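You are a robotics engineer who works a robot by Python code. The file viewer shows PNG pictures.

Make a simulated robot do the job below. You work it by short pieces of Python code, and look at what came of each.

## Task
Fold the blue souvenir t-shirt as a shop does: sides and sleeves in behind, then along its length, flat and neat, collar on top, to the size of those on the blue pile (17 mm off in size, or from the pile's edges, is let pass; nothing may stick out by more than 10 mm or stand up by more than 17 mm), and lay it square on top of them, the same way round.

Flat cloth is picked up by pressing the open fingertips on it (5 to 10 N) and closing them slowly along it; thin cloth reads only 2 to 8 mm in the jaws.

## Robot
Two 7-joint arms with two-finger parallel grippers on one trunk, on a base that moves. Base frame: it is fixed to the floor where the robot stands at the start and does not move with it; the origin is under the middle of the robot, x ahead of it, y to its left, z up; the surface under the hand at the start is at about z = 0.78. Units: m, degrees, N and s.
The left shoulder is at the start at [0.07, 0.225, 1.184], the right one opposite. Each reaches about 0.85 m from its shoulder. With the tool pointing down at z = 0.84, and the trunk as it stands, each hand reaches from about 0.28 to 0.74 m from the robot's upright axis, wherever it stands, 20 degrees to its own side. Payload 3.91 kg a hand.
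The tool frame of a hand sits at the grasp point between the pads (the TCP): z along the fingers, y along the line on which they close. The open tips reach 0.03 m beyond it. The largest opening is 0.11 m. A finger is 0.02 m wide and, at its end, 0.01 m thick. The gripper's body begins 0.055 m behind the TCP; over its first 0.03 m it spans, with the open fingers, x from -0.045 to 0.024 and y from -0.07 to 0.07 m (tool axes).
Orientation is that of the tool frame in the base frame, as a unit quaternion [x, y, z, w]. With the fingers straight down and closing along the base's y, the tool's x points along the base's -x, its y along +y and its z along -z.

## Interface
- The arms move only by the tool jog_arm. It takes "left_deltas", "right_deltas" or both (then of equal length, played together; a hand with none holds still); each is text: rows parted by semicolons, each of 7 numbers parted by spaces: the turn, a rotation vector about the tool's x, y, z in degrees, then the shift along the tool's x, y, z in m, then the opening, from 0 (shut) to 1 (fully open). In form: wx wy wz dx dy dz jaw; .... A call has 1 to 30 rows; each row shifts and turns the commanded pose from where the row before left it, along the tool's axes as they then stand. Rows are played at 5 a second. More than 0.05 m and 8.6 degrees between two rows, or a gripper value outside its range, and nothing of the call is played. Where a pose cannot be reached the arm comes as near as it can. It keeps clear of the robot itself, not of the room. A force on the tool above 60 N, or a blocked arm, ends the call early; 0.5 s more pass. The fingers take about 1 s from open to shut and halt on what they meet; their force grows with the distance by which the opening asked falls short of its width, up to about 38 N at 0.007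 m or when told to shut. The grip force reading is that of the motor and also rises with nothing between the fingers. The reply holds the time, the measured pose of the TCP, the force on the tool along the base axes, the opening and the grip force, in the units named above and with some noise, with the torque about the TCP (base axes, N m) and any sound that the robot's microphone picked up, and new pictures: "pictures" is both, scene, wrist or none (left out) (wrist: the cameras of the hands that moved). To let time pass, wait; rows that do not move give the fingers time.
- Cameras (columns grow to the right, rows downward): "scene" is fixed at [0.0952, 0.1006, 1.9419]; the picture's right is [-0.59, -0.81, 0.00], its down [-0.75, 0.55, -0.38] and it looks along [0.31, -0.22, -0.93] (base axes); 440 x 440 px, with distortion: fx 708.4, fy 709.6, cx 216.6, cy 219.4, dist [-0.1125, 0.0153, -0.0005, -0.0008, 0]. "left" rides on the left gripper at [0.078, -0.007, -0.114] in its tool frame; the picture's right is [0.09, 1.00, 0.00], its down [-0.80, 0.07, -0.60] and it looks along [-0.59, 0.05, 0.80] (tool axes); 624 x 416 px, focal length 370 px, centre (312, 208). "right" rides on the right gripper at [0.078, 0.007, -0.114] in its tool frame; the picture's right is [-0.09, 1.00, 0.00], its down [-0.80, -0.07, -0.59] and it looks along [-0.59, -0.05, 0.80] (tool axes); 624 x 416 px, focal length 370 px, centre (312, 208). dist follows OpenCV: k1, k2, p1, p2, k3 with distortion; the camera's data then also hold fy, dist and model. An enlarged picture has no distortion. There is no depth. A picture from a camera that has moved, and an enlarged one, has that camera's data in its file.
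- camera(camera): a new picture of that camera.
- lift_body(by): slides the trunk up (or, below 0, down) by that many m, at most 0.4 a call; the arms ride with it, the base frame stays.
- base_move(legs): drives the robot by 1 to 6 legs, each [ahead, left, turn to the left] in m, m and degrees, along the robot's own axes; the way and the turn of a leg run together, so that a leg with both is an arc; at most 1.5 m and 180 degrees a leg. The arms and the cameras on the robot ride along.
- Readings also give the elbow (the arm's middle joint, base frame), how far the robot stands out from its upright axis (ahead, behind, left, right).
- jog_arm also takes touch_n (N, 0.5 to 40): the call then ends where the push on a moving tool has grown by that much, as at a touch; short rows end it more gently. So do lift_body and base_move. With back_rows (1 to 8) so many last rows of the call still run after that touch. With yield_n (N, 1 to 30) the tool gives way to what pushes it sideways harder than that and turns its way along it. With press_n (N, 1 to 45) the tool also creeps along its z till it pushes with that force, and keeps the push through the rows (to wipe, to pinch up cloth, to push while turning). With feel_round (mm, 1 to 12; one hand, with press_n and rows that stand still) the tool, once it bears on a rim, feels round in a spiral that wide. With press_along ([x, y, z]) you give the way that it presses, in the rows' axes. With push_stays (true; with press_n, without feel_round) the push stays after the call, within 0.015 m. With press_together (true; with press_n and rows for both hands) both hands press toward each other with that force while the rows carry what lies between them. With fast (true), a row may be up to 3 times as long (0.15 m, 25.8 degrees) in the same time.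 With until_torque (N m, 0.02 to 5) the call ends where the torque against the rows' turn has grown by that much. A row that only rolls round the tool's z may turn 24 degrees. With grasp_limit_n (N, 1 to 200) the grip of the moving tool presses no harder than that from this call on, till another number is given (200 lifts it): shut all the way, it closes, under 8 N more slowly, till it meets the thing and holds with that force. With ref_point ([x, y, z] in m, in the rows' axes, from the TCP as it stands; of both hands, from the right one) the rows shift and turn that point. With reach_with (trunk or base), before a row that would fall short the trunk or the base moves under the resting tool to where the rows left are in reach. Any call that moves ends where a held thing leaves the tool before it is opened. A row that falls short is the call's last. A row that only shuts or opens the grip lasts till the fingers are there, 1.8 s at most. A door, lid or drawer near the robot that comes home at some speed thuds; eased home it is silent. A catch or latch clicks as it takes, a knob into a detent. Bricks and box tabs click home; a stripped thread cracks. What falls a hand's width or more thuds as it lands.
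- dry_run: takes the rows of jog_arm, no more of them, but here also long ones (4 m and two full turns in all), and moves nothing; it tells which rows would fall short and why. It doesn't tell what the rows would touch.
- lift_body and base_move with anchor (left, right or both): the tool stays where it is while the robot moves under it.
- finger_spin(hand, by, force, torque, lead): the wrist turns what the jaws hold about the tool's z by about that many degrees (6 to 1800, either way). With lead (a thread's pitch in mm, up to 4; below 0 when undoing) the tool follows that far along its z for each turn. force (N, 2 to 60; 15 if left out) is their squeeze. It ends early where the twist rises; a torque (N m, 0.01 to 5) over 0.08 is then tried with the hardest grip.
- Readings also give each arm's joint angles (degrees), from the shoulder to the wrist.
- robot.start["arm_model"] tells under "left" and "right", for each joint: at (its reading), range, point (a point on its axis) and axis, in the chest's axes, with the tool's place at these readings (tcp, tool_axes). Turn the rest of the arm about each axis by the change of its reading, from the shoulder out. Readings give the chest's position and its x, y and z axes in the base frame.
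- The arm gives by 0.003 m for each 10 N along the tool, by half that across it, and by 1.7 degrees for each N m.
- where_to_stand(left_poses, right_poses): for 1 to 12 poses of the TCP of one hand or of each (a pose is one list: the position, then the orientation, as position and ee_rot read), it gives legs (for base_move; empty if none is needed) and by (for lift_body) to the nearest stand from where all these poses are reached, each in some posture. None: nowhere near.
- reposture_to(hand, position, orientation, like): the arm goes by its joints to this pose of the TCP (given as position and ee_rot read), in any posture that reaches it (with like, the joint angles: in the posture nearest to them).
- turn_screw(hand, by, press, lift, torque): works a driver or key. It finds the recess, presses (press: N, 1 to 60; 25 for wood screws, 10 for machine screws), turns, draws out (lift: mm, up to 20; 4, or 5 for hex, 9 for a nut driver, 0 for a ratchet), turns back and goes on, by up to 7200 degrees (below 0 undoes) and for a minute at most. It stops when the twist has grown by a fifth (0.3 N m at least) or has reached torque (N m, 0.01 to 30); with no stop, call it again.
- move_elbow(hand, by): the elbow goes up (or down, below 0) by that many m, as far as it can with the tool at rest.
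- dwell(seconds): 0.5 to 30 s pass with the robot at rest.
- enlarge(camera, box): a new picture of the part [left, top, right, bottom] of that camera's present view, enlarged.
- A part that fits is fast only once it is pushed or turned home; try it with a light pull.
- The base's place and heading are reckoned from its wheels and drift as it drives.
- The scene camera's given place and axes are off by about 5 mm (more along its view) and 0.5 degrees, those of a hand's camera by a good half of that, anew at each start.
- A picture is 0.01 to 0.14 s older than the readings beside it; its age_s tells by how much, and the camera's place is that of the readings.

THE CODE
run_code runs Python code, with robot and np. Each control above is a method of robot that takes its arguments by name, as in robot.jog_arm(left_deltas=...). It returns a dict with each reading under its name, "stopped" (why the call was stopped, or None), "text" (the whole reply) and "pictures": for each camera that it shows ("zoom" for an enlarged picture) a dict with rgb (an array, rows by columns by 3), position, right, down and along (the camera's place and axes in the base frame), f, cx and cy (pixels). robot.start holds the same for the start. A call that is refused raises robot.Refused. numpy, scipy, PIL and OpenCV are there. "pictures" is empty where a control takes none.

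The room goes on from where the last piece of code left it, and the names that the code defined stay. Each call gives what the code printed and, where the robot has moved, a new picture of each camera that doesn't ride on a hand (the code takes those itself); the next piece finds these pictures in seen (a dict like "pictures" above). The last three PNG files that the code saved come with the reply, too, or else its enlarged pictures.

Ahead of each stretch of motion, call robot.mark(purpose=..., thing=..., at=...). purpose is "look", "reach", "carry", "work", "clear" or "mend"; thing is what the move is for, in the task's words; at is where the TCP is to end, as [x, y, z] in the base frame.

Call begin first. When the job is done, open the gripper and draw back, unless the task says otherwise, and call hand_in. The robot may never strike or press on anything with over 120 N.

Request:
begin()

```text
The code runs in /workdir/runs/start0.
clock: 0.0
left_position: [0.4858, 0.1076, 1.0361]
left_ee_rot: [0.0, 1.0, 0.0, -0.001]
left_wrist_force: [0.0, 0.0, 0.0]
left_torque: [0.0, 0.0, 0.0]
left_gripper_width: 0.11
left_gripper_force: 0.1
left_joint angles: [126.4, 25.1, -116.5, 98.7, -75.5, 30.6, 159.8]
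left_elbow: [0.3, 0.336, 1.343]
right_position: [0.4035, -0.3157, 1.0797]
right_ee_rot: [0.0, 1.0, 0.001, 0.0]
right_wrist_force: [0.0, 0.0, 0.0]
right_torque: [0.0, 0.0, 0.0]
right_gripper_width: 0.11
right_gripper_force: 0.0
right_joint angles: [-10.8, 134.1, 21.2, 118.9, -70.0, 39.4, 139.1]
right_elbow: [0.129, -0.435, 1.391]
trunk travel left (down, up): [-0.679, 0.261]
robot x, y, heading: [-0.0028, 0.0012, 0.1]
stands out: [0.54, 0.26, 0.41, 0.52]
chest position: [0.0044, -0.001, 1.1843]
chest axes: [[1.0, 0.0, -0.0037], [0.0, 1.0, 0.0009], [0.0037, -0.0009, 1.0]]
at 0 s; pictures: scene
```

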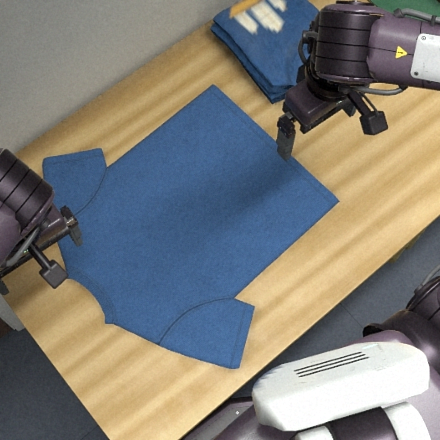

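```python
from PIL import Image
import cv2, json
print(robot.start.keys())
print(robot.start['arm_model'])
for c in ['scene','left','right']:
    r=robot.camera(camera=c)
    p=r['pictures'][c]
    print({k:v for k,v in p.items() if k!='rgb'})
    globals()['p0_'+c]=p
    im=Image.fromarray(p['rgb']); im=im.resize((im.width*2,im.height*2),Image.LANCZOS); im.save(c+'.png')
```

```text
dict_keys(['stopped', 'text', 'clock', 'left_position', 'left_ee_rot', 'left_wrist_force', 'left_torque', 'left_gripper_width', 'left_gripper_force', 'left_joint angles', 'left_elbow', 'right_position', 'right_ee_rot', 'right_wrist_force', 'right_torque', 'right_gripper_width', 'right_gripper_force', 'right_joint angles', 'right_elbow', 'trunk travel left (down, up)', 'robot x, y, heading', 'stands out', 'chest position', 'chest axes', 'pictures', 'arm_model'])
{'left': {'at': [126.41, 25.1, -116.49, 98.7, -75.55, 30.59, 159.84], 'range': [[-66.0, 170.0], [-23.0, 147.0], [-147.0, 147.0], [2.0, 144.0], [-84.0, 84.0], [-115.0, 115.0], [-172.0, 172.0]], 'point': [[0.0656, 0.156, 0.0003], [0.0656, 0.226, 0.0002], [0.131, 0.2643, 0.0488], [0.2951, 0.3372, 0.1596], [0.4406, 0.0965, 0.1097], [0.4769, 0.1096, 0.0454], [0.4772, 0.1095, -0.0096]], 'axis': [[0.0, -1.0, 0.0009], [-0.5965, 0.0007, 0.8026], [-0.7268, -0.4247, -0.5398], [0.382, 0.4032, -0.8316], [-0.8048, -0.2972, -0.5138], [-0.3446, 0.9388, -0.0032], [-0.0065, 0.0011, 1.0]], 'slides': [False, False, False, False, False, False, False], 'tcp': [0.4781, 0.1094, -0.1446], 'tool_axes': [[-1.0, 0.0001, -0.0065], [0.0001, 1.0, -0.0011], [0.0065, -0.0011, -1.0]]}, 'right': {'at': [-10.85, 134.14, 21.2, 118.94, -70.0, 39.44, 139.09], 'range': [[-66.0, 170.0], [-23.0, 147.0], [-147.0, 147.0], [2.0, 144.0], [-84.0, 84.0], [-115.0, 115.0], [-172.0,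 172.0]], 'point': [[0.0656, -0.154, 0.0006], [0.0656, -0.224, 0.0006], [0.0772, -0.2885, 0.0623], [0.1235, -0.434, 0.2078], [0.3578, -0.2825, 0.1468], [0.3942, -0.3137, 0.0891], [0.3946, -0.3137, 0.0341]], 'axis': [[0.0, -1.0, 0.0009], [-0.9828, 0.0002, 0.1846], [0.1286, -0.717, 0.6851], [-0.2318, 0.6499, 0.7238], [0.579, -0.5057, 0.6396], [0.6552, 0.7554, 0.0041], [0.0069, -0.0005, -1.0]], 'slides': [False, False, False, False, False, False, False], 'tcp': [0.3955, -0.3138, -0.1009], 'tool_axes': [[-1.0, 0.0005, -0.0069], [0.0005, 1.0, -0.0005], [0.0069, -0.0005, -1.0]]}}
{'position': array([0.0952, 0.1006, 1.9419]), 'right': array([-0.5889, -0.8082,  0.    ]), 'down': array([-0.7483,  0.5452, -0.3779]), 'along': array([ 0.3055, -0.2225, -0.9258]), 'f': 708.4, 'cx': 216.6, 'cy': 219.4, 'fy': 709.6, 'dist': array([-0.1125,  0.0153, -0.0005, -0.0008,  0.    ]), 'model': 'radial', 'age_s': 0.051}
{'position': array([0.4064, 0.1008, 1.1506]), 'right': array([-0.0888,  0.996 ,  0.0012]), 'down': array([0.8013, 0.0708, 0.594 ]), 'along': array([ 0.5916,  0.0537, -0.8045]), 'f': 370.0, 'cx': 312.0, 'cy': 208.0, 'age_s': 0.053}
{'position': array([ 0.3255, -0.3082,  1.1946]), 'right': array([0.0876, 0.9962, 0.0014]), 'down': array([ 0.8011, -0.0713,  0.5943]), 'along': array([ 0.592 , -0.0509, -0.8043]), 'f': 370.0, 'cx': 312.0, 'cy': 208.0, 'age_s': 0.036}
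at 0 s; pictures: scene.png, left.png, right.png
```

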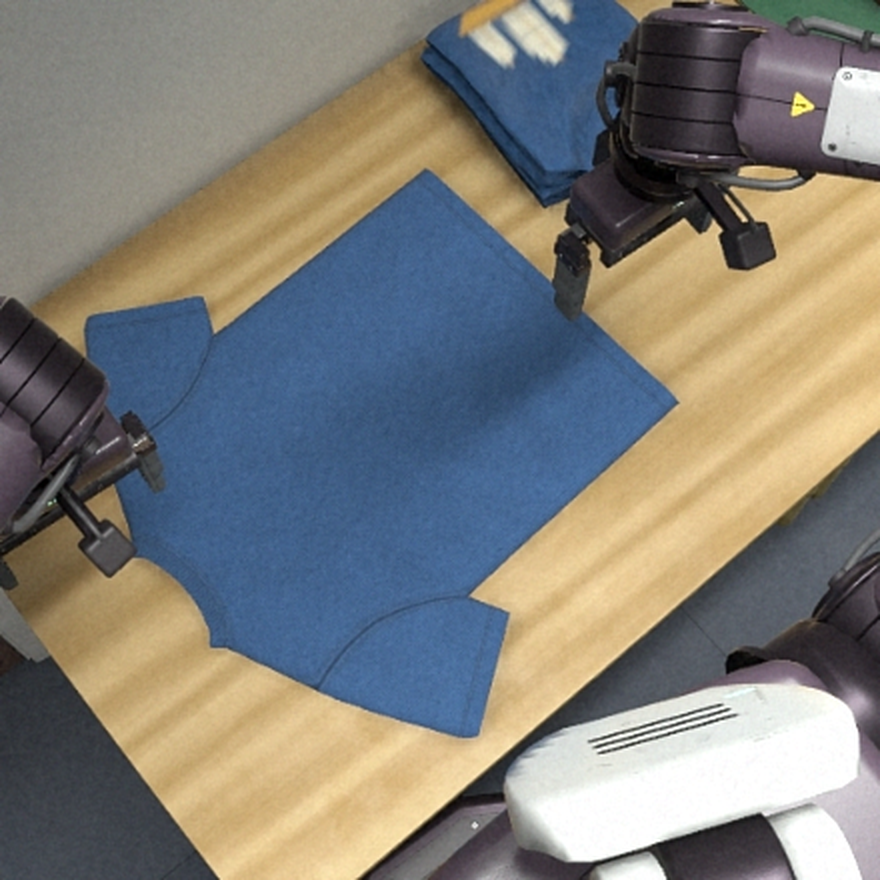

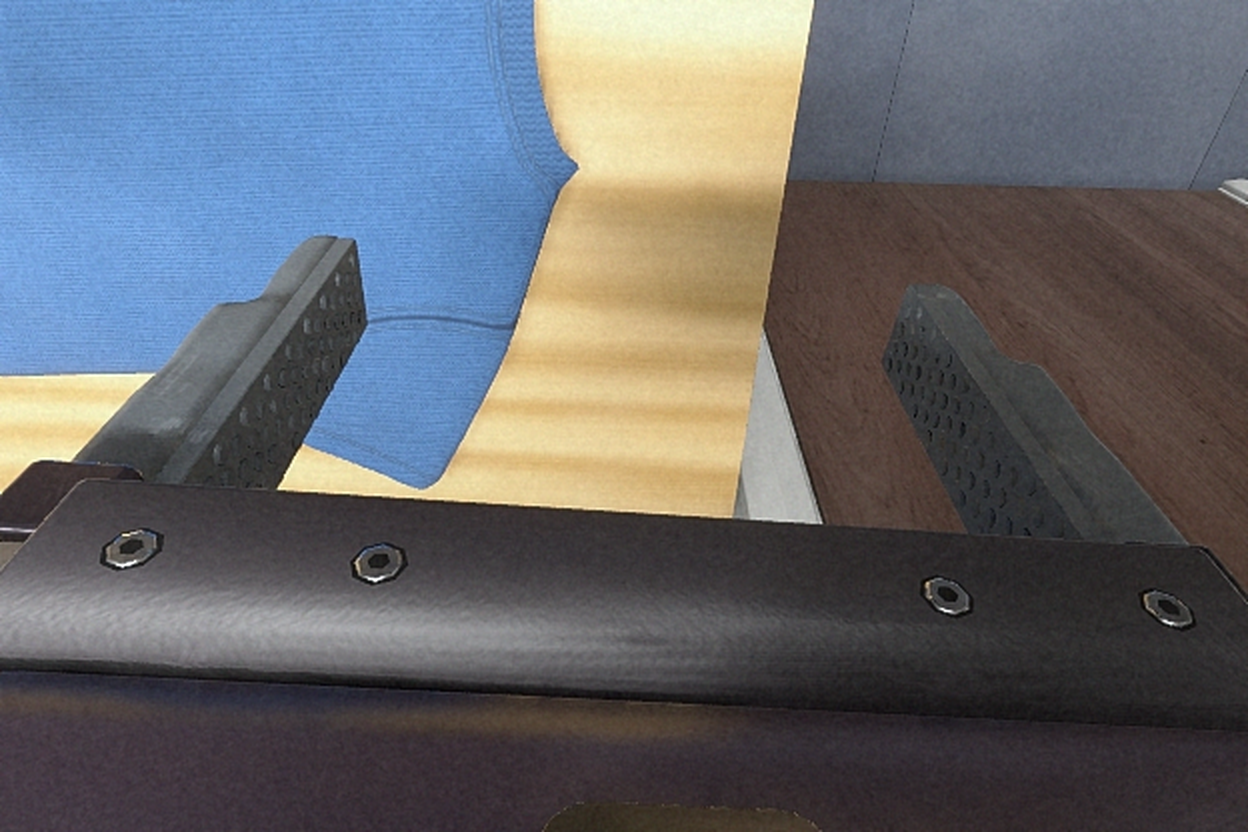

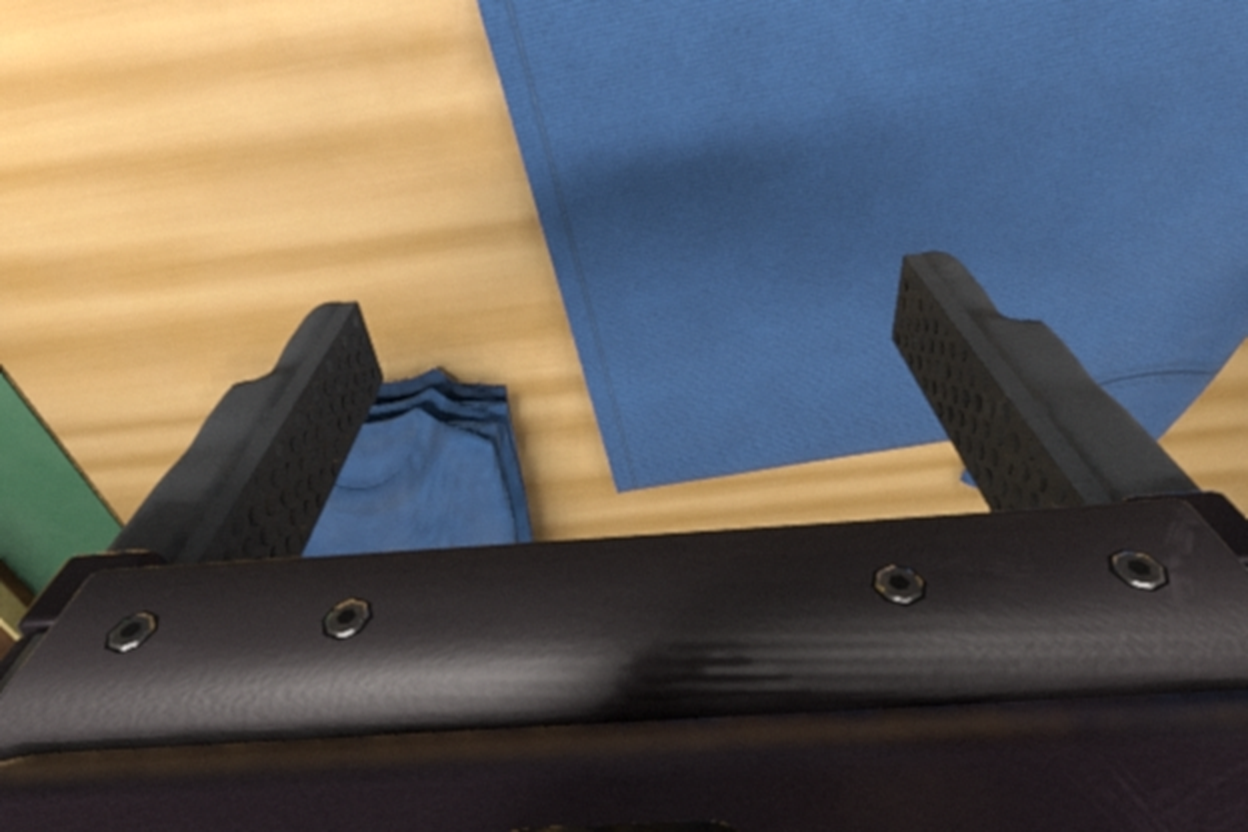

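```python
from scipy.spatial.transform import Rotation as Rot
def proj(p,P):
    P=np.asarray(P,float); d=P-p['position']
    x=d@p['right']; y=d@p['down']; z=d@p['along']
    x=x/z;y=y/z
    if p.get('dist') is not None:
        k1,k2,p1,p2,k3=p['dist']; r2=x*x+y*y
        s=1+k1*r2+k2*r2*r2+k3*r2**3
        x,y=x*s+2*p1*x*y+p2*(r2+2*x*x), y*s+p1*(r2+2*y*y)+2*p2*x*y
    u=p['f']*x+p['cx']; v=p.get('fy',p['f'])*y+p['cy']
    u=np.where(z>0,u,-1e4)
    return np.stack([u,v],-1)
def ray(p,u,v):
    if p.get('dist') is not None:
        K=np.array([[p['f'],0,p['cx']],[0,p.get('fy',p['f']),p['cy']],[0,0,1]])
        x,y=cv2.undistortPoints(np.array([[[u,v]]],float),K,np.array(p['dist'],float))[0,0]
    else: x=(u-p['cx'])/p['f']; y=(v-p['cy'])/p.get('fy',p['f'])
    d=p['along']+x*p['right']+y*p['down']; return d/np.linalg.norm(d)
def bp(p,u,v,z=0.78):
    d=ray(p,u,v); return p['position']+d*(z-p['position'][2])/d[2]
def tri(obs):
    A=np.zeros((3,3));b=np.zeros(3)
    for p,u,v in obs:
        d=ray(p,u,v);M=np.eye(3)-np.outer(d,d);A+=M;b+=M@p['position']
    X=np.linalg.solve(A,b)
    return X,[np.round(proj(p,X)-[u,v],1) for p,u,v in obs]
def ortho(p,name,z=0.78,xr=(0.15,0.95),yr=(-0.8,0.3),res=0.001,grid=0.05,marks=()):
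    # top of image = +x, left of image=+y
    xs=np.arange(xr[1],xr[0],-res); ys=np.arange(yr[1],yr[0],-res)
    X,Y=np.meshgrid(xs,ys,indexing='ij')
    uv=proj(p,np.stack([X,Y,np.full_like(X,z)],-1)).astype(np.float32)
    im=cv2.remap(p['rgb'],uv[...,0],uv[...,1],cv2.INTER_CUBIC)
    raw=im.copy()
    if grid:
        ov=im.copy()
        for x in np.arange(np.ceil(xr[0]/grid)*grid,xr[1],grid):
            r=int(round((xr[1]-x)/res)); cv2.line(ov,(0,r),(im.shape[1],r),(255,255,255),1)
        for y in np.arange(np.ceil(yr[0]/grid)*grid,yr[1],grid):
            c=int(round((yr[1]-y)/res)); cv2.line(ov,(c,0),(c,im.shape[0]),(255,255,255),1)
        im=cv2.addWeighted(ov,0.25,im,0.75,0)
        for x in np.arange(np.ceil(xr[0]/grid)*grid,xr[1],grid):
            r=int(round((xr[1]-x)/res)); cv2.putText(im,'%.2f'%x,(0,r-2),0,0.4,(255,0,0),1)
        for y in np.arange(np.ceil(yr[0]/grid)*grid,yr[1],grid):
            c=int(round((yr[1]-y)/res)); cv2.putText(im,'%.2f'%y,(c-15,12),0,0.4,(255,0,0),1)
    for m in marks:
        cv2.circle(im,(int(round((yr[1]-m[1])/res)),int(round((xr[1]-m[0])/res))),3,(255,0,0),-1)
    if name: Image.fromarray(im).save(name)
    return raw
ortho(p0_scene,'o1.png'); ortho(p0_right,'o2.png'); ortho(p0_left,'o3.png');
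```

```text
at 0 s; pictures: o1.png, o2.png, o3.png
```

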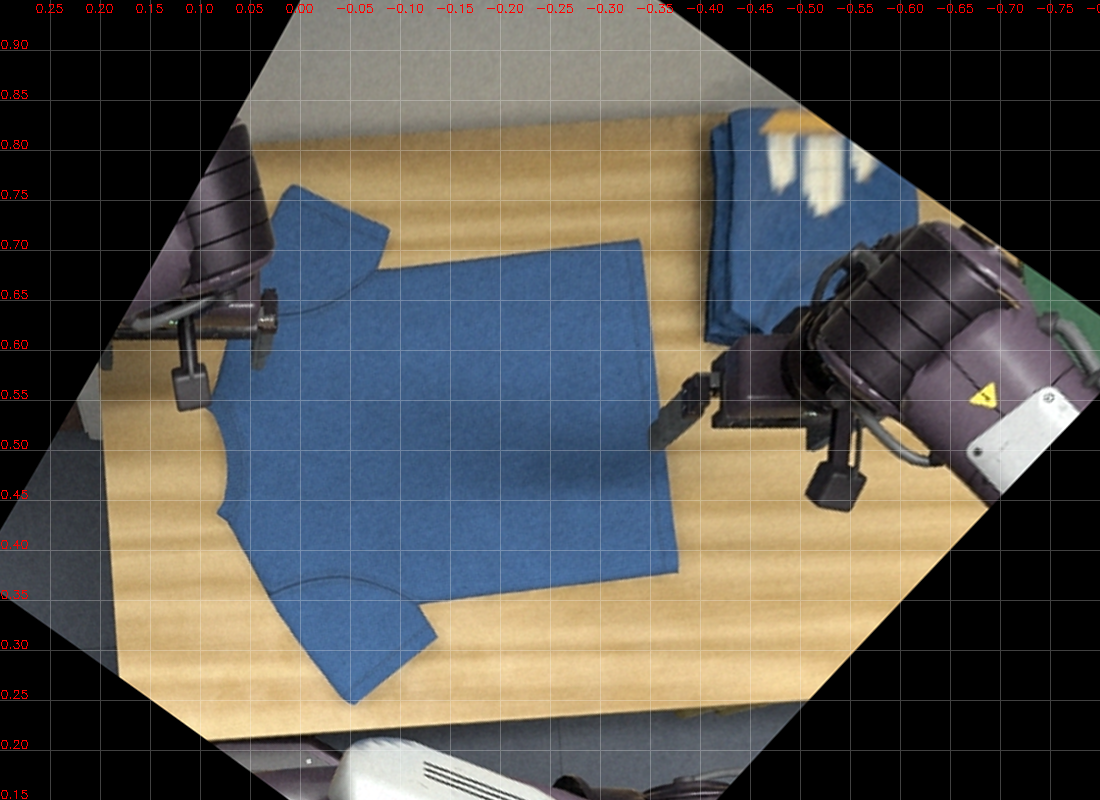

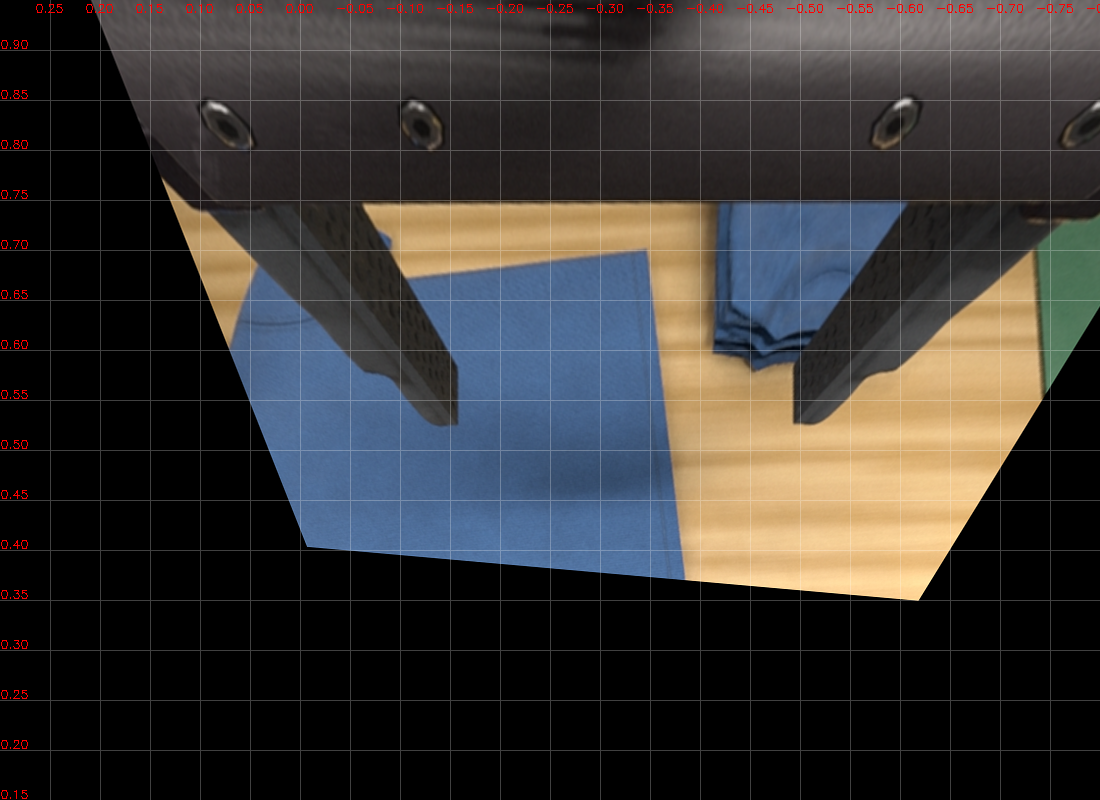

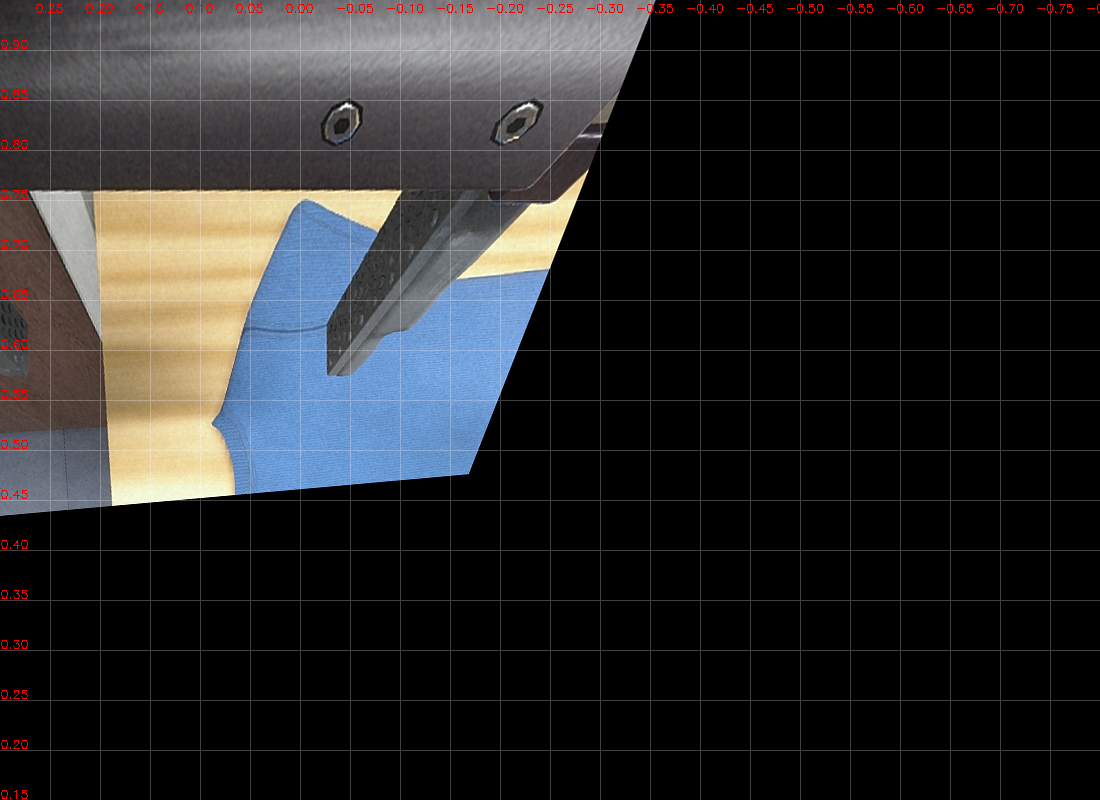

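```python
z1=robot.enlarge(camera='scene',box=[195,0,345,120])['pictures']['zoom']
z2=robot.enlarge(camera='right',box=[130,160,310,290])['pictures']['zoom']
z3=robot.enlarge(camera='scene',box=[20,60,360,400])['pictures']['zoom']
print(z1['rgb'].shape,z2['rgb'].shape,{k:v for k,v in z1.items() if k!='rgb'})
```

```text
(440, 440, 3) (416, 624, 3) {'position': array([0.0952, 0.1006, 1.9419]), 'right': array([-0.5889, -0.8082,  0.    ]), 'down': array([-0.7483,  0.5452, -0.3779]), 'along': array([ 0.3055, -0.2225, -0.9258]), 'f': 2047.9, 'cx': 62.9, 'cy': 669.4, 'age_s': 0.051}
at 0 s; pictures: 005_zoom.png, 006_zoom.png, 007_zoom.png
```

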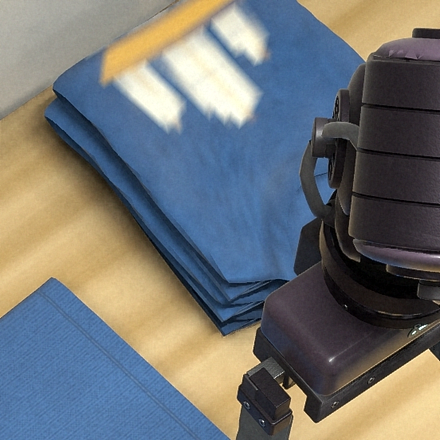

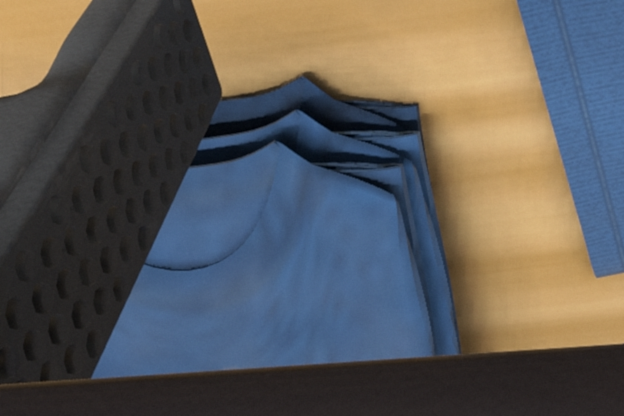

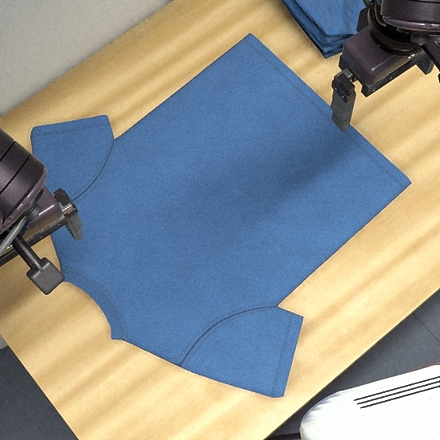

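```python
def zoom(cam,box): return robot.enlarge(camera=cam,box=[int(b) for b in box])['pictures']['zoom']
def scene_mosaic(name,xr,yr,z=0.78,res=0.0006,n=3,grid=0.05,marks=(),fix=True):
    p=robot.camera(camera='scene')['pictures']['scene']
    cs=np.array([[x,y,z] for x in xr for y in yr]); uv=proj(p,cs)
    lo=np.clip(uv.min(0)-10,0,440); hi=np.clip(uv.max(0)+10,0,440)
    s=int(np.ceil(max(hi-lo)/n))+8
    acc=None
    for i in range(n):
        for j in range(n):
            l=min(max(lo[0]+(hi[0]-lo[0]-s)*i/max(n-1,1),0),440-s); t=min(max(lo[1]+(hi[1]-lo[1]-s)*j/max(n-1,1),0),440-s)
            q=zoom('scene',[l,t,l+s,t+s])
            if fix: q=fixs(q)
            im=ortho(q,None,z,xr,yr,res,0).astype(float)
            q2=dict(q); w=np.zeros_like(q['rgb']); w[3:-3,3:-3]=255; q2['rgb']=w
            w=(ortho(q2,None,z,xr,yr,res,0)>250).astype(float)
            acc=(im*w,w) if acc is None else (acc[0]+im*w,acc[1]+w)
    raw=(acc[0]/np.maximum(acc[1],1)).astype(np.uint8)
    annotate(raw,name,xr,yr,res,grid,marks)
    return raw
def annotate(raw,name,xr,yr,res,grid=0.05,marks=()):
    im=raw.copy(); ov=im.copy()
    X=np.arange(np.ceil(xr[0]/grid)*grid,xr[1],grid); Y=np.arange(np.ceil(yr[0]/grid)*grid,yr[1],grid)
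    for x in X: r=int(round((xr[1]-x)/res)); cv2.line(ov,(0,r),(im.shape[1],r),(255,255,255),1)
    for y in Y: c=int(round((yr[1]-y)/res)); cv2.line(ov,(c,0),(c,im.shape[0]),(255,255,255),1)
    im=cv2.addWeighted(ov,0.2,im,0.8,0)
    for x in X: r=int(round((xr[1]-x)/res)); cv2.putText(im,'%.2f'%x,(0,r-2),0,0.4,(255,0,0),1)
    for y in Y: c=int(round((yr[1]-y)/res)); cv2.putText(im,'%.2f'%y,(c-15,12),0,0.4,(255,0,0),1)
    for m in marks: cv2.circle(im,(int(round((yr[1]-m[1])/res)),int(round((xr[1]-m[0])/res))),3,(255,0,0),-1)
    Image.fromarray(im).save(name)
m0=scene_mosaic('m0.png',(0.2,0.86),(-0.66,0.14),fix=False,res=0.0006)
print('hem far', bp(z1,52,277), bp(z2,596,277))
print('pile bottom corner', bp(z1,224,336), bp(z2,418,103))
print(tri([(z1,228,281),(z2,395,197)]), tri([(z1,52,277),(z2,596,277)]))
```

```text
hem far [ 0.71062586 -0.33871134  0.78      ] [ 0.7023194  -0.34566366  0.78      ]
pile bottom corner [ 0.6073978  -0.40331565  0.78      ] [ 0.59717613 -0.41129527  0.78      ]
(array([ 0.63180192, -0.42450276,  0.79754463]), [array([ 0.5, -1.8]), array([ 2., -2.])]) (array([ 0.72295074, -0.34757739,  0.75706004]), [array([-0.1, -0.4]), array([ 0.3, -0.5])])
at 0 s; pictures: m0.png
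```

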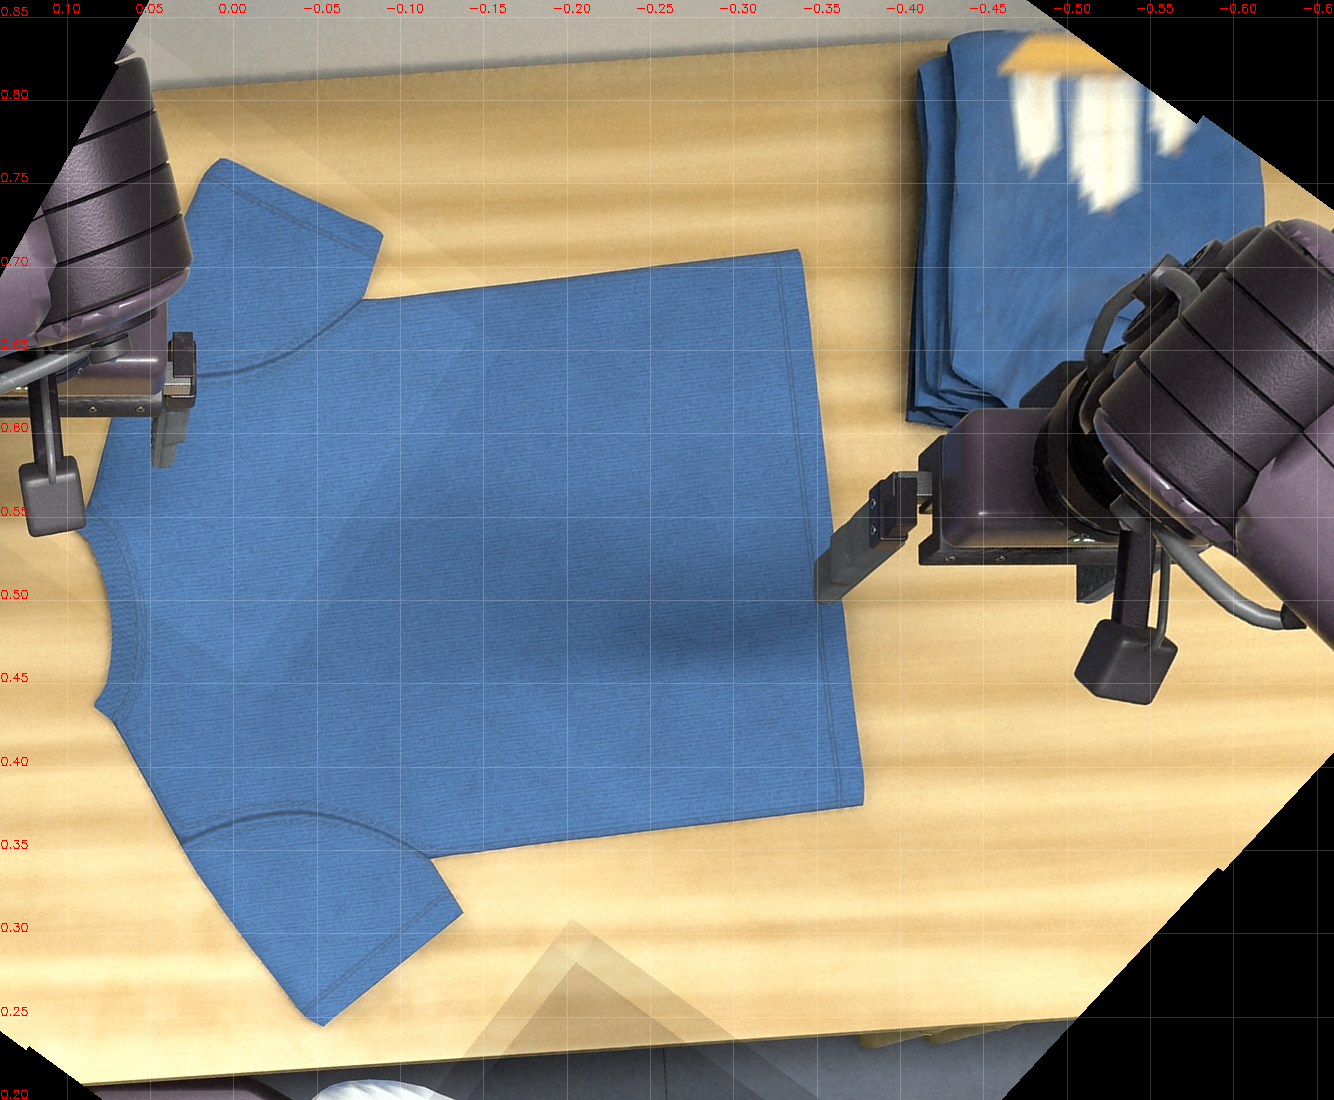

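```python
S=dict(robot.start)
def pose(h): return np.array(S[h+'_position'],float), Rot.from_quat(S[h+'_ee_rot'])
def tipcorners(h):
    p,R=pose(h); w=S[h+'_gripper_width']/2
    return np.array([p+R.apply([x,s*(w+t),0.03]) for s in(-1,1) for x in(-0.01,0.01) for t in (0,0.01)])
ims=[]
for h in ['left','right']:
    C=tipcorners(h); uv=proj(p0_scene,C); c=uv.mean(0); l=max(c[0]-45,0)
    q=zoom('scene',[l,c[1]-45,l+90,c[1]+45])
    im=cv2.resize(q['rgb'],None,fx=2,fy=2,interpolation=cv2.INTER_CUBIC)
    for u,v in proj(q,C): cv2.circle(im,(int(2*u+.5),int(2*v+.5)),2,(255,0,0),-1)
    ims.append(im)
Image.fromarray(np.hstack(ims)).save('a.png')
ims=[]
for h in ['left','right']:
    q=globals()['p0_'+h]; im=q['rgb'].copy()
    for u,v in proj(q,tipcorners(h)): cv2.circle(im,(int(u+.5),int(v+.5)),1,(255,0,0),-1)
    ims.append(cv2.resize(im[80:260],None,fx=2,fy=2))
Image.fromarray(np.vstack(ims)).save('b.png')
```

```text
at 0 s; pictures: a.png, b.png
```

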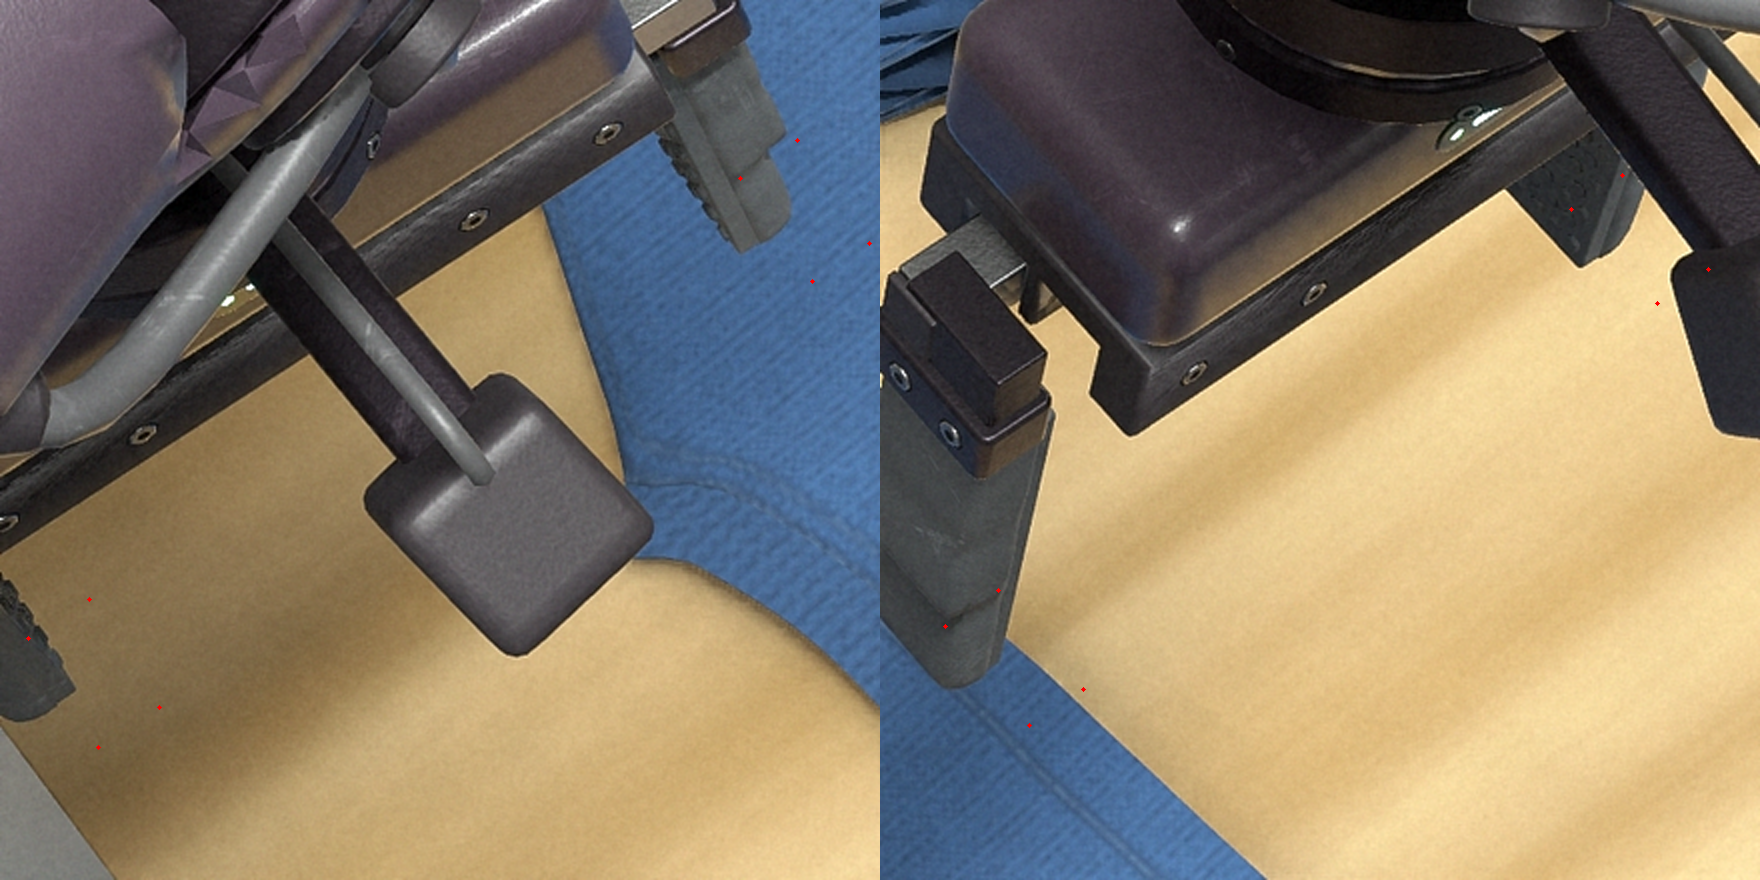

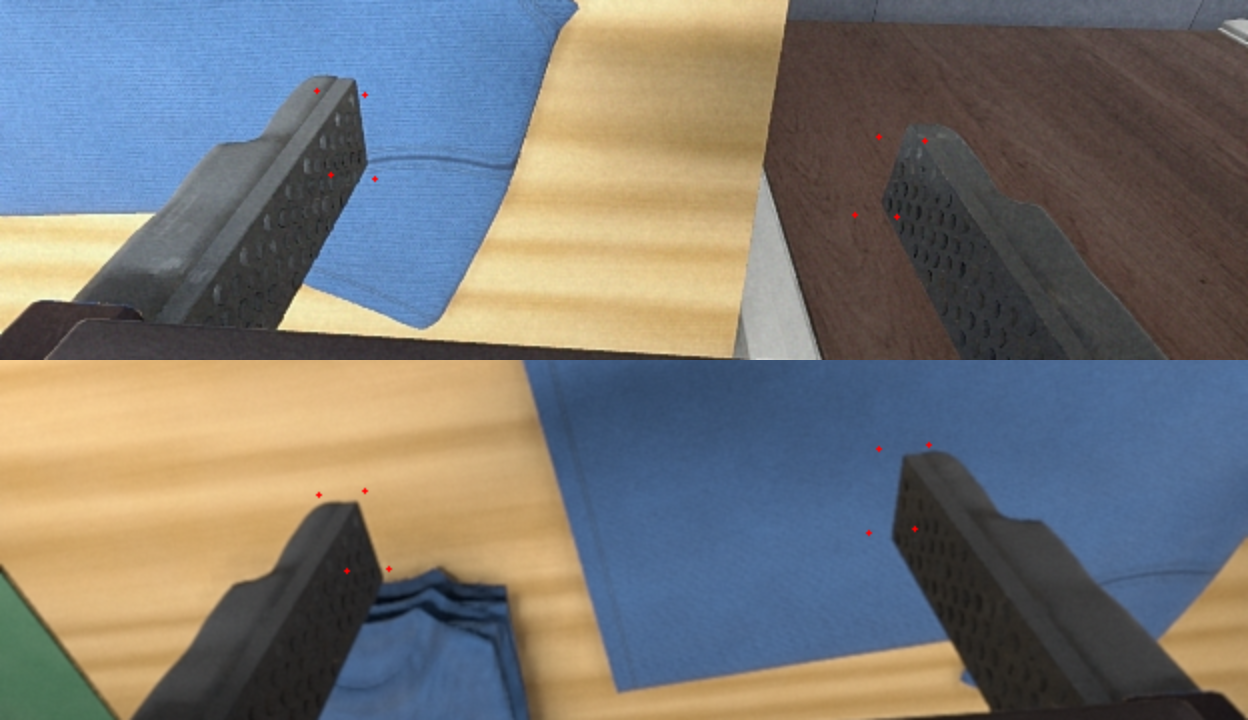

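```python
from scipy.optimize import least_squares
qs=[]
for h in ['left','right']:
    C=tipcorners(h); uv=proj(p0_scene,C); c=uv.mean(0); l=max(c[0]-45,0)
    qs.append(zoom('scene',[l,c[1]-45,l+90,c[1]+45]))
def tc(h,s):
    p,R=pose(h); return p+R.apply([0.01,s*0.0565,0.029])
cal=[(qs[0],tc('left',-1),(743/2,252/2),1),(qs[0],tc('left',1),(75/2,690/2),1),(qs[1],tc('right',-1),((1581-880)/2,267/2),1),(qs[1],tc('right',1),((999-880)/2,662/2),1),
     (z1,bp(z2,596,277),(52,277),.4)]
for a,b in [((0.542,0.091),(0.526,0.088)),((0.765,0.007),(0.751,-0.004))]:
    cal.append((z1,np.array([*b,0.78]),tuple(proj(z1,np.array([*a,0.78]))),.3))
def fixs(q,x=None):
    x=XS if x is None else x
    q=dict(q); R=Rot.from_rotvec(x[:3])
    for k in('right','down','along'): q[k]=R.apply(q[k])
    q['position']=q['position']+x[3:]; return q
def res_(x):
    return np.concatenate([(proj(fixs(q,x),P)-uv)/q['f']*1000*w for q,P,uv,w in cal]+[x[:3]/0.007,x[3:]/0.005])
o=least_squares(res_,np.zeros(6)); XS=o.x; print(np.degrees(XS[:3]),XS[3:],np.round(o.fun,1))
ps=fixs(p0_scene)
def corr(x,y,z=0.78): return bp(ps,*proj(p0_scene,np.array([x,y,0.78])),z)
def mpx(c,r,z=0.782): return corr(0.86-r*0.0006,0.14-c*0.0006,z)
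K=dict(hemF=(800,249),hemN=(864,805),pitF=(362,299),pitN=(430,857),cufF_top=(222,158),cufF_low=(384,234),cufN_top=(323,1026),cufN_low=(463,912),colF=(80,532),colN=(94,706),shN=(180,842),tabN1=(100,1084),tabN2=(1070,1018),tabF1=(160,89),tabF2=(940,40))
K={k:mpx(*v) for k,v in K.items()}
for k,v in K.items(): print(k,np.round(v,4))
print('pile',tri([(fixs(z1),228,281),(z2,395,197)]))
for c,r in [(950,360),(948,45),(946,150),(1265,200),(1262,160),(1010,29)]: print(np.round(mpx(c,r,0.825),4))
a=zoom('scene',[300,190,440,330]); b=zoom('scene',[160,320,280,440])
Image.fromarray(np.hstack([a['rgb'],b['rgb']])).resize((1760,880)).save('a.png')
```

```text
[-0.14852448  0.30281195 -0.27218661] [-0.00402643 -0.00261025  0.00121859] [ 0.3 -0.4 -0.2 -0.1  0.6  0.  -0.3  0.3 -1.1 -0.7 -0.3  1.7  0.7  0.1
 -0.4  0.8 -0.7 -0.8 -0.5  0.2]
hemF [ 0.697  -0.3474  0.782 ]
hemN [ 0.3644 -0.3849  0.782 ]
pitF [ 0.668 -0.085  0.782]
pitN [ 0.3344 -0.1245  0.782 ]
cufF_top [ 0.7524 -0.0016  0.782 ]
cufF_low [ 0.7068 -0.0983  0.782 ]
cufN_top [ 0.2334 -0.0599  0.782 ]
cufN_low [ 0.3014 -0.1441  0.782 ]
colF [0.5295 0.0844 0.782 ]
colN [0.4255 0.0765 0.782 ]
shN [0.344  0.0253 0.782 ]
tabN1 [0.1993 0.0739 0.782 ]
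tabN2 [ 0.2362 -0.5083  0.782 ]
tabF1 [0.7937 0.0353 0.782 ]
tabF2 [ 0.8214 -0.4316  0.782 ]
pile (array([ 0.59917957, -0.41232482,  0.84019753]), [array([ 0.2, -1.2]), array([ 1.4, -1.4])])
[ 0.6104 -0.4173  0.825 ]
[ 0.7915 -0.4166  0.825 ]
[ 0.7312 -0.4153  0.825 ]
[ 0.7018 -0.5994  0.825 ]
[ 0.7248 -0.5977  0.825 ]
[ 0.8006 -0.4524  0.825 ]
at 0 s; pictures: a.png
```

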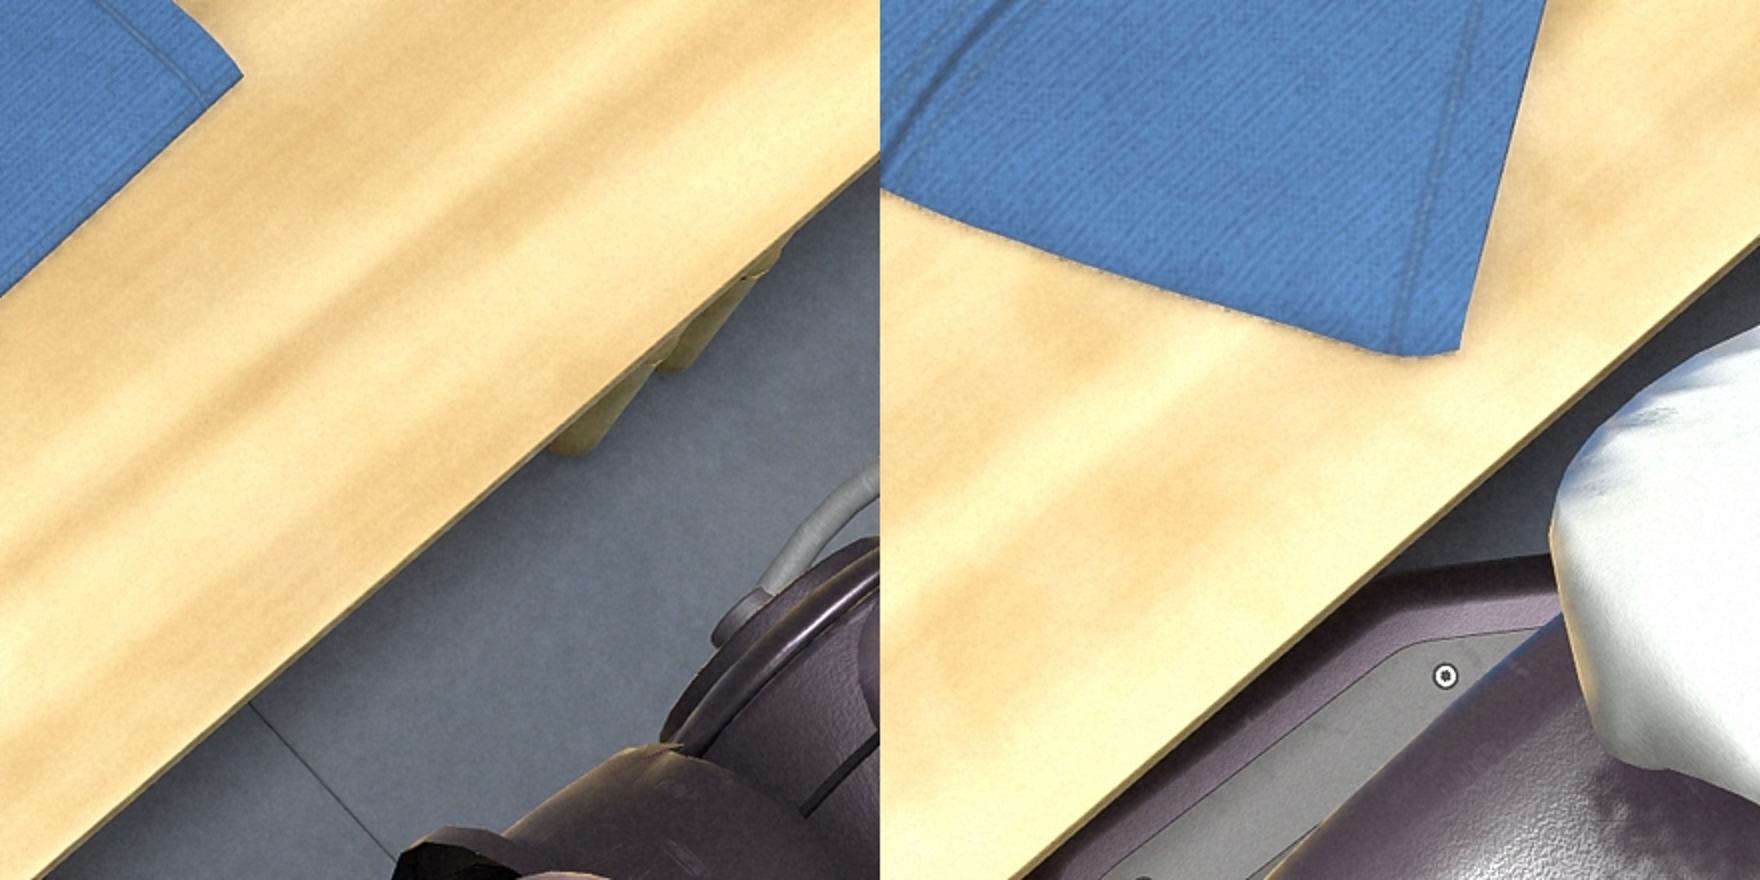

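```python
print('olive on floor',bp(fixs(a),570/2,455/2,0.0),bp(fixs(a),680/2,372/2,0.0))
for zz in (0.2,0.3): print('base corner',zz,bp(fixs(b),(1380-880)/2,575/2,zz),bp(fixs(b),(1545-880)/2,555/2,zz))
for zz in (0.3,0.6,1.0): print('trunk',zz,bp(fixs(b),(1400-880)/2,750/2,zz))
O=np.array([0.5307,-0.366,0.0]); ang=np.radians(6.6)
U=np.array([np.cos(ang),np.sin(ang),0]); V=np.array([-np.sin(ang),np.cos(ang),0]); Z=np.array([0,0,1.])
def W(u,v,z): return O+u*U+v*V+z*Z
def uvof(P): P=np.asarray(P)-O; return np.round([P@U,P@V,P[2]],4)
for k,v in K.items(): print(k,uvof(v))
def Rdown(xdir):
    x=np.array(xdir,float); z=-Z; return Rot.from_matrix(np.array([x,np.cross(z,x),z]).T)
RL=Rdown(V); RR=Rdown(-V)
def tilt(R,toward,deg):  # fingers lean to point along 'toward'
    return Rot.from_rotvec(np.cross(-Z,toward)*np.radians(deg))*R
AM=robot.start['arm_model']
def fk(h,q,full=False):
    m=AM[h]; R=np.eye(3); t=np.zeros(3); pts=[]
    for i in range(7):
        a=np.array(m['axis'][i]); a/=np.linalg.norm(a); p=np.array(m['point'][i]); pts.append(R@p+t)
        Ri=Rot.from_rotvec(a*np.radians(q[i]-m['at'][i])).as_matrix()
        t=t+R@(p-Ri@p); R=R@Ri
    out=(R@np.array(m['tcp'])+t, R@np.array(m['tool_axes']).T)
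    return out+(pts,) if full else out
def ik(h,tip,R,chest,yaw=0,q0=None):
    Rc=Rot.from_euler('z',yaw,degrees=True)
    p=Rc.inv().apply(tip-R.apply([0,0,0.03])-chest); Rm=(Rc.inv()*R).as_matrix()
    rg=np.array(AM[h]['range']); q0=np.clip(np.array(S[h+'_joint angles'] if q0 is None else q0,float),rg[:,0]+3.1,rg[:,1]-3.1)
    def f(q):
        pp,RR_=fk(h,q); return np.r_[(pp-p)*1000,np.degrees(Rot.from_matrix(RR_@Rm.T).as_rotvec())*3,(q-q0)*0.02,(q-rg.mean(1))/np.ptp(rg,axis=1)*1.5]
    o=least_squares(f,q0,bounds=(rg[:,0]+3,rg[:,1]-3)); return o.x,np.linalg.norm(o.fun[:3]),np.linalg.norm(o.fun[3:6])/3
def PO(tip,R): return list(np.round(np.r_[tip-R.apply([0,0,0.03]),R.as_quat()],4))
Lp=[(W(-0.228,0.326,0.782),RL),(W(0.03,0.326,0.80),tilt(RL,-U,35)),(W(0.228,0.326,0.782),RL),(W(-0.03,0.326,0.80),tilt(RL,U,35))]
Rp=[(W(-0.14,0.04,0.782),RR),(W(-0.055,0.04,0.80),tilt(RR,-U,35)),(W(0.14,0.04,0.782),RR),(W(0.055,0.04,0.80),tilt(RR,U,35))]
print(robot.where_to_stand(left_poses=[PO(*p) for p in Lp],right_poses=[PO(*p) for p in Rp])['text'])
for ch in [(0.004,0,1.184),(0.044,-0.2,1.184),(0.054,-0.2,1.12)]:
    print(ch)
    for h,P in (('left',Lp),('right',Rp)):
        q=None
        for t,R in P:
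            q,e,er=ik(h,t,R,np.array(ch),0,q); print('  ',h,np.round(q),round(e,1),round(er,1))
```

```text
olive on floor [ 0.30800917 -0.707126    0.        ] [ 0.30819897 -0.77693772  0.        ]
base corner 0.2 [ 0.25982421 -0.07281492  0.2       ] [ 0.23233435 -0.12129171  0.2       ]
base corner 0.3 [ 0.25014899 -0.06301612  0.3       ] [ 0.22423617 -0.10871187  0.3       ]
trunk 0.3 [ 0.20372898 -0.03617572  0.3       ]
trunk 0.6 [ 0.18317866 -0.01167984  0.6       ]
trunk 1.0 [0.15577822 0.02098134 1.        ]
hemF [ 1.673e-01 -6.000e-04  7.820e-01]
hemN [-1.674e-01  3.000e-04  7.820e-01]
pitF [0.1687 0.2633 0.782 ]
pitN [-0.1673  0.2625  0.782 ]
cufF_top [0.2621 0.3365 0.782 ]
cufF_low [0.2057 0.2457 0.782 ]
cufN_top [-0.2601  0.3382  0.782 ]
cufN_low [-0.2023  0.2468  0.782 ]
colF [0.0506 0.4475 0.782 ]
colN [-0.0536  0.4516  0.782 ]
shN [-0.1405  0.4102  0.782 ]
tabN1 [-0.2787  0.4751  0.782 ]
tabN2 [-0.3089 -0.1075  0.782 ]
tabF1 [0.3073 0.3684 0.782 ]
tabF2 [ 0.2813 -0.0986  0.782 ]
legs: [[0.225, -0.225, 0.0]]
by: 0.1
(0.004, 0, 1.184)
   left [ 103.  -11. -120.  110.  -55.    1.  125.] 0.0 0.0
   left [  90.  -17. -144.   34.  -56.   70.   71.] 16.8 10.1
   left [  82.  -18. -144.   14.  -45.   40.   67.] 33.4 14.4
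   left [ 103.  -14. -128.   98.  -64.  -23.  120.] 0.0 0.0
   right [-49. 137.   6. 115. -32.   7.  47.] 0.0 0.0
   right [-63. 144.  25.  87. -54.  38.  38.] 39.4 18.8
   right [-63. 144.  23.  83. -24.  19.  46.] 74.0 18.6
   right [-63. 132.  19. 101. -11. -13.  39.] 0.0 0.0
(0.044, -0.2, 1.184)
   left [ 103.   26. -134.  141.  -55.  -20.  111.] 0.0 0.0
   left [  91.    2. -144.   44.  -81.   64.   36.] 1.8 1.2
   left [  84.   -3. -144.   17.  -57.   46.   45.] 4.1 2.1
   left [ 103.   28. -135.  128.  -57.  -47.  101.] 0.0 0.0
   right [-63. 144.  35. 128. -40.  -4.  73.] 19.9 6.6
   right [-63. 144.  38. 106. -44.  32.  65.] 64.1 25.9
   right [-63. 144.  36.  99. -26.   9.  57.] 107.1 24.9
   right [-63. 144.  31. 117. -18. -23.  56.] 42.3 8.9
(0.054, -0.2, 1.12)
   left [  91.   34. -106.  141.  -81.   -5.  113.] 18.9 6.3
   left [ 103.    5. -144.   57.  -81.   66.   40.] 0.4 0.3
   left [  96.    1. -144.   32.  -60.   47.   48.] 0.0 0.0
   left [ 117.   26. -134.  137.  -63.  -37.  111.] 0.0 0.0
   right [-63. 144.  50. 131. -58.   2.  81.] 1.1 0.5
   right [-63. 144.  48. 105. -58.  38.  63.] 43.4 21.0
   right [-63. 144.  44.  97. -36.  13.  57.] 72.0 22.6
   right [-63. 144.  43. 119. -36. -26.  65.] 10.9 3.8
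at 0 s; pictures: scene
```

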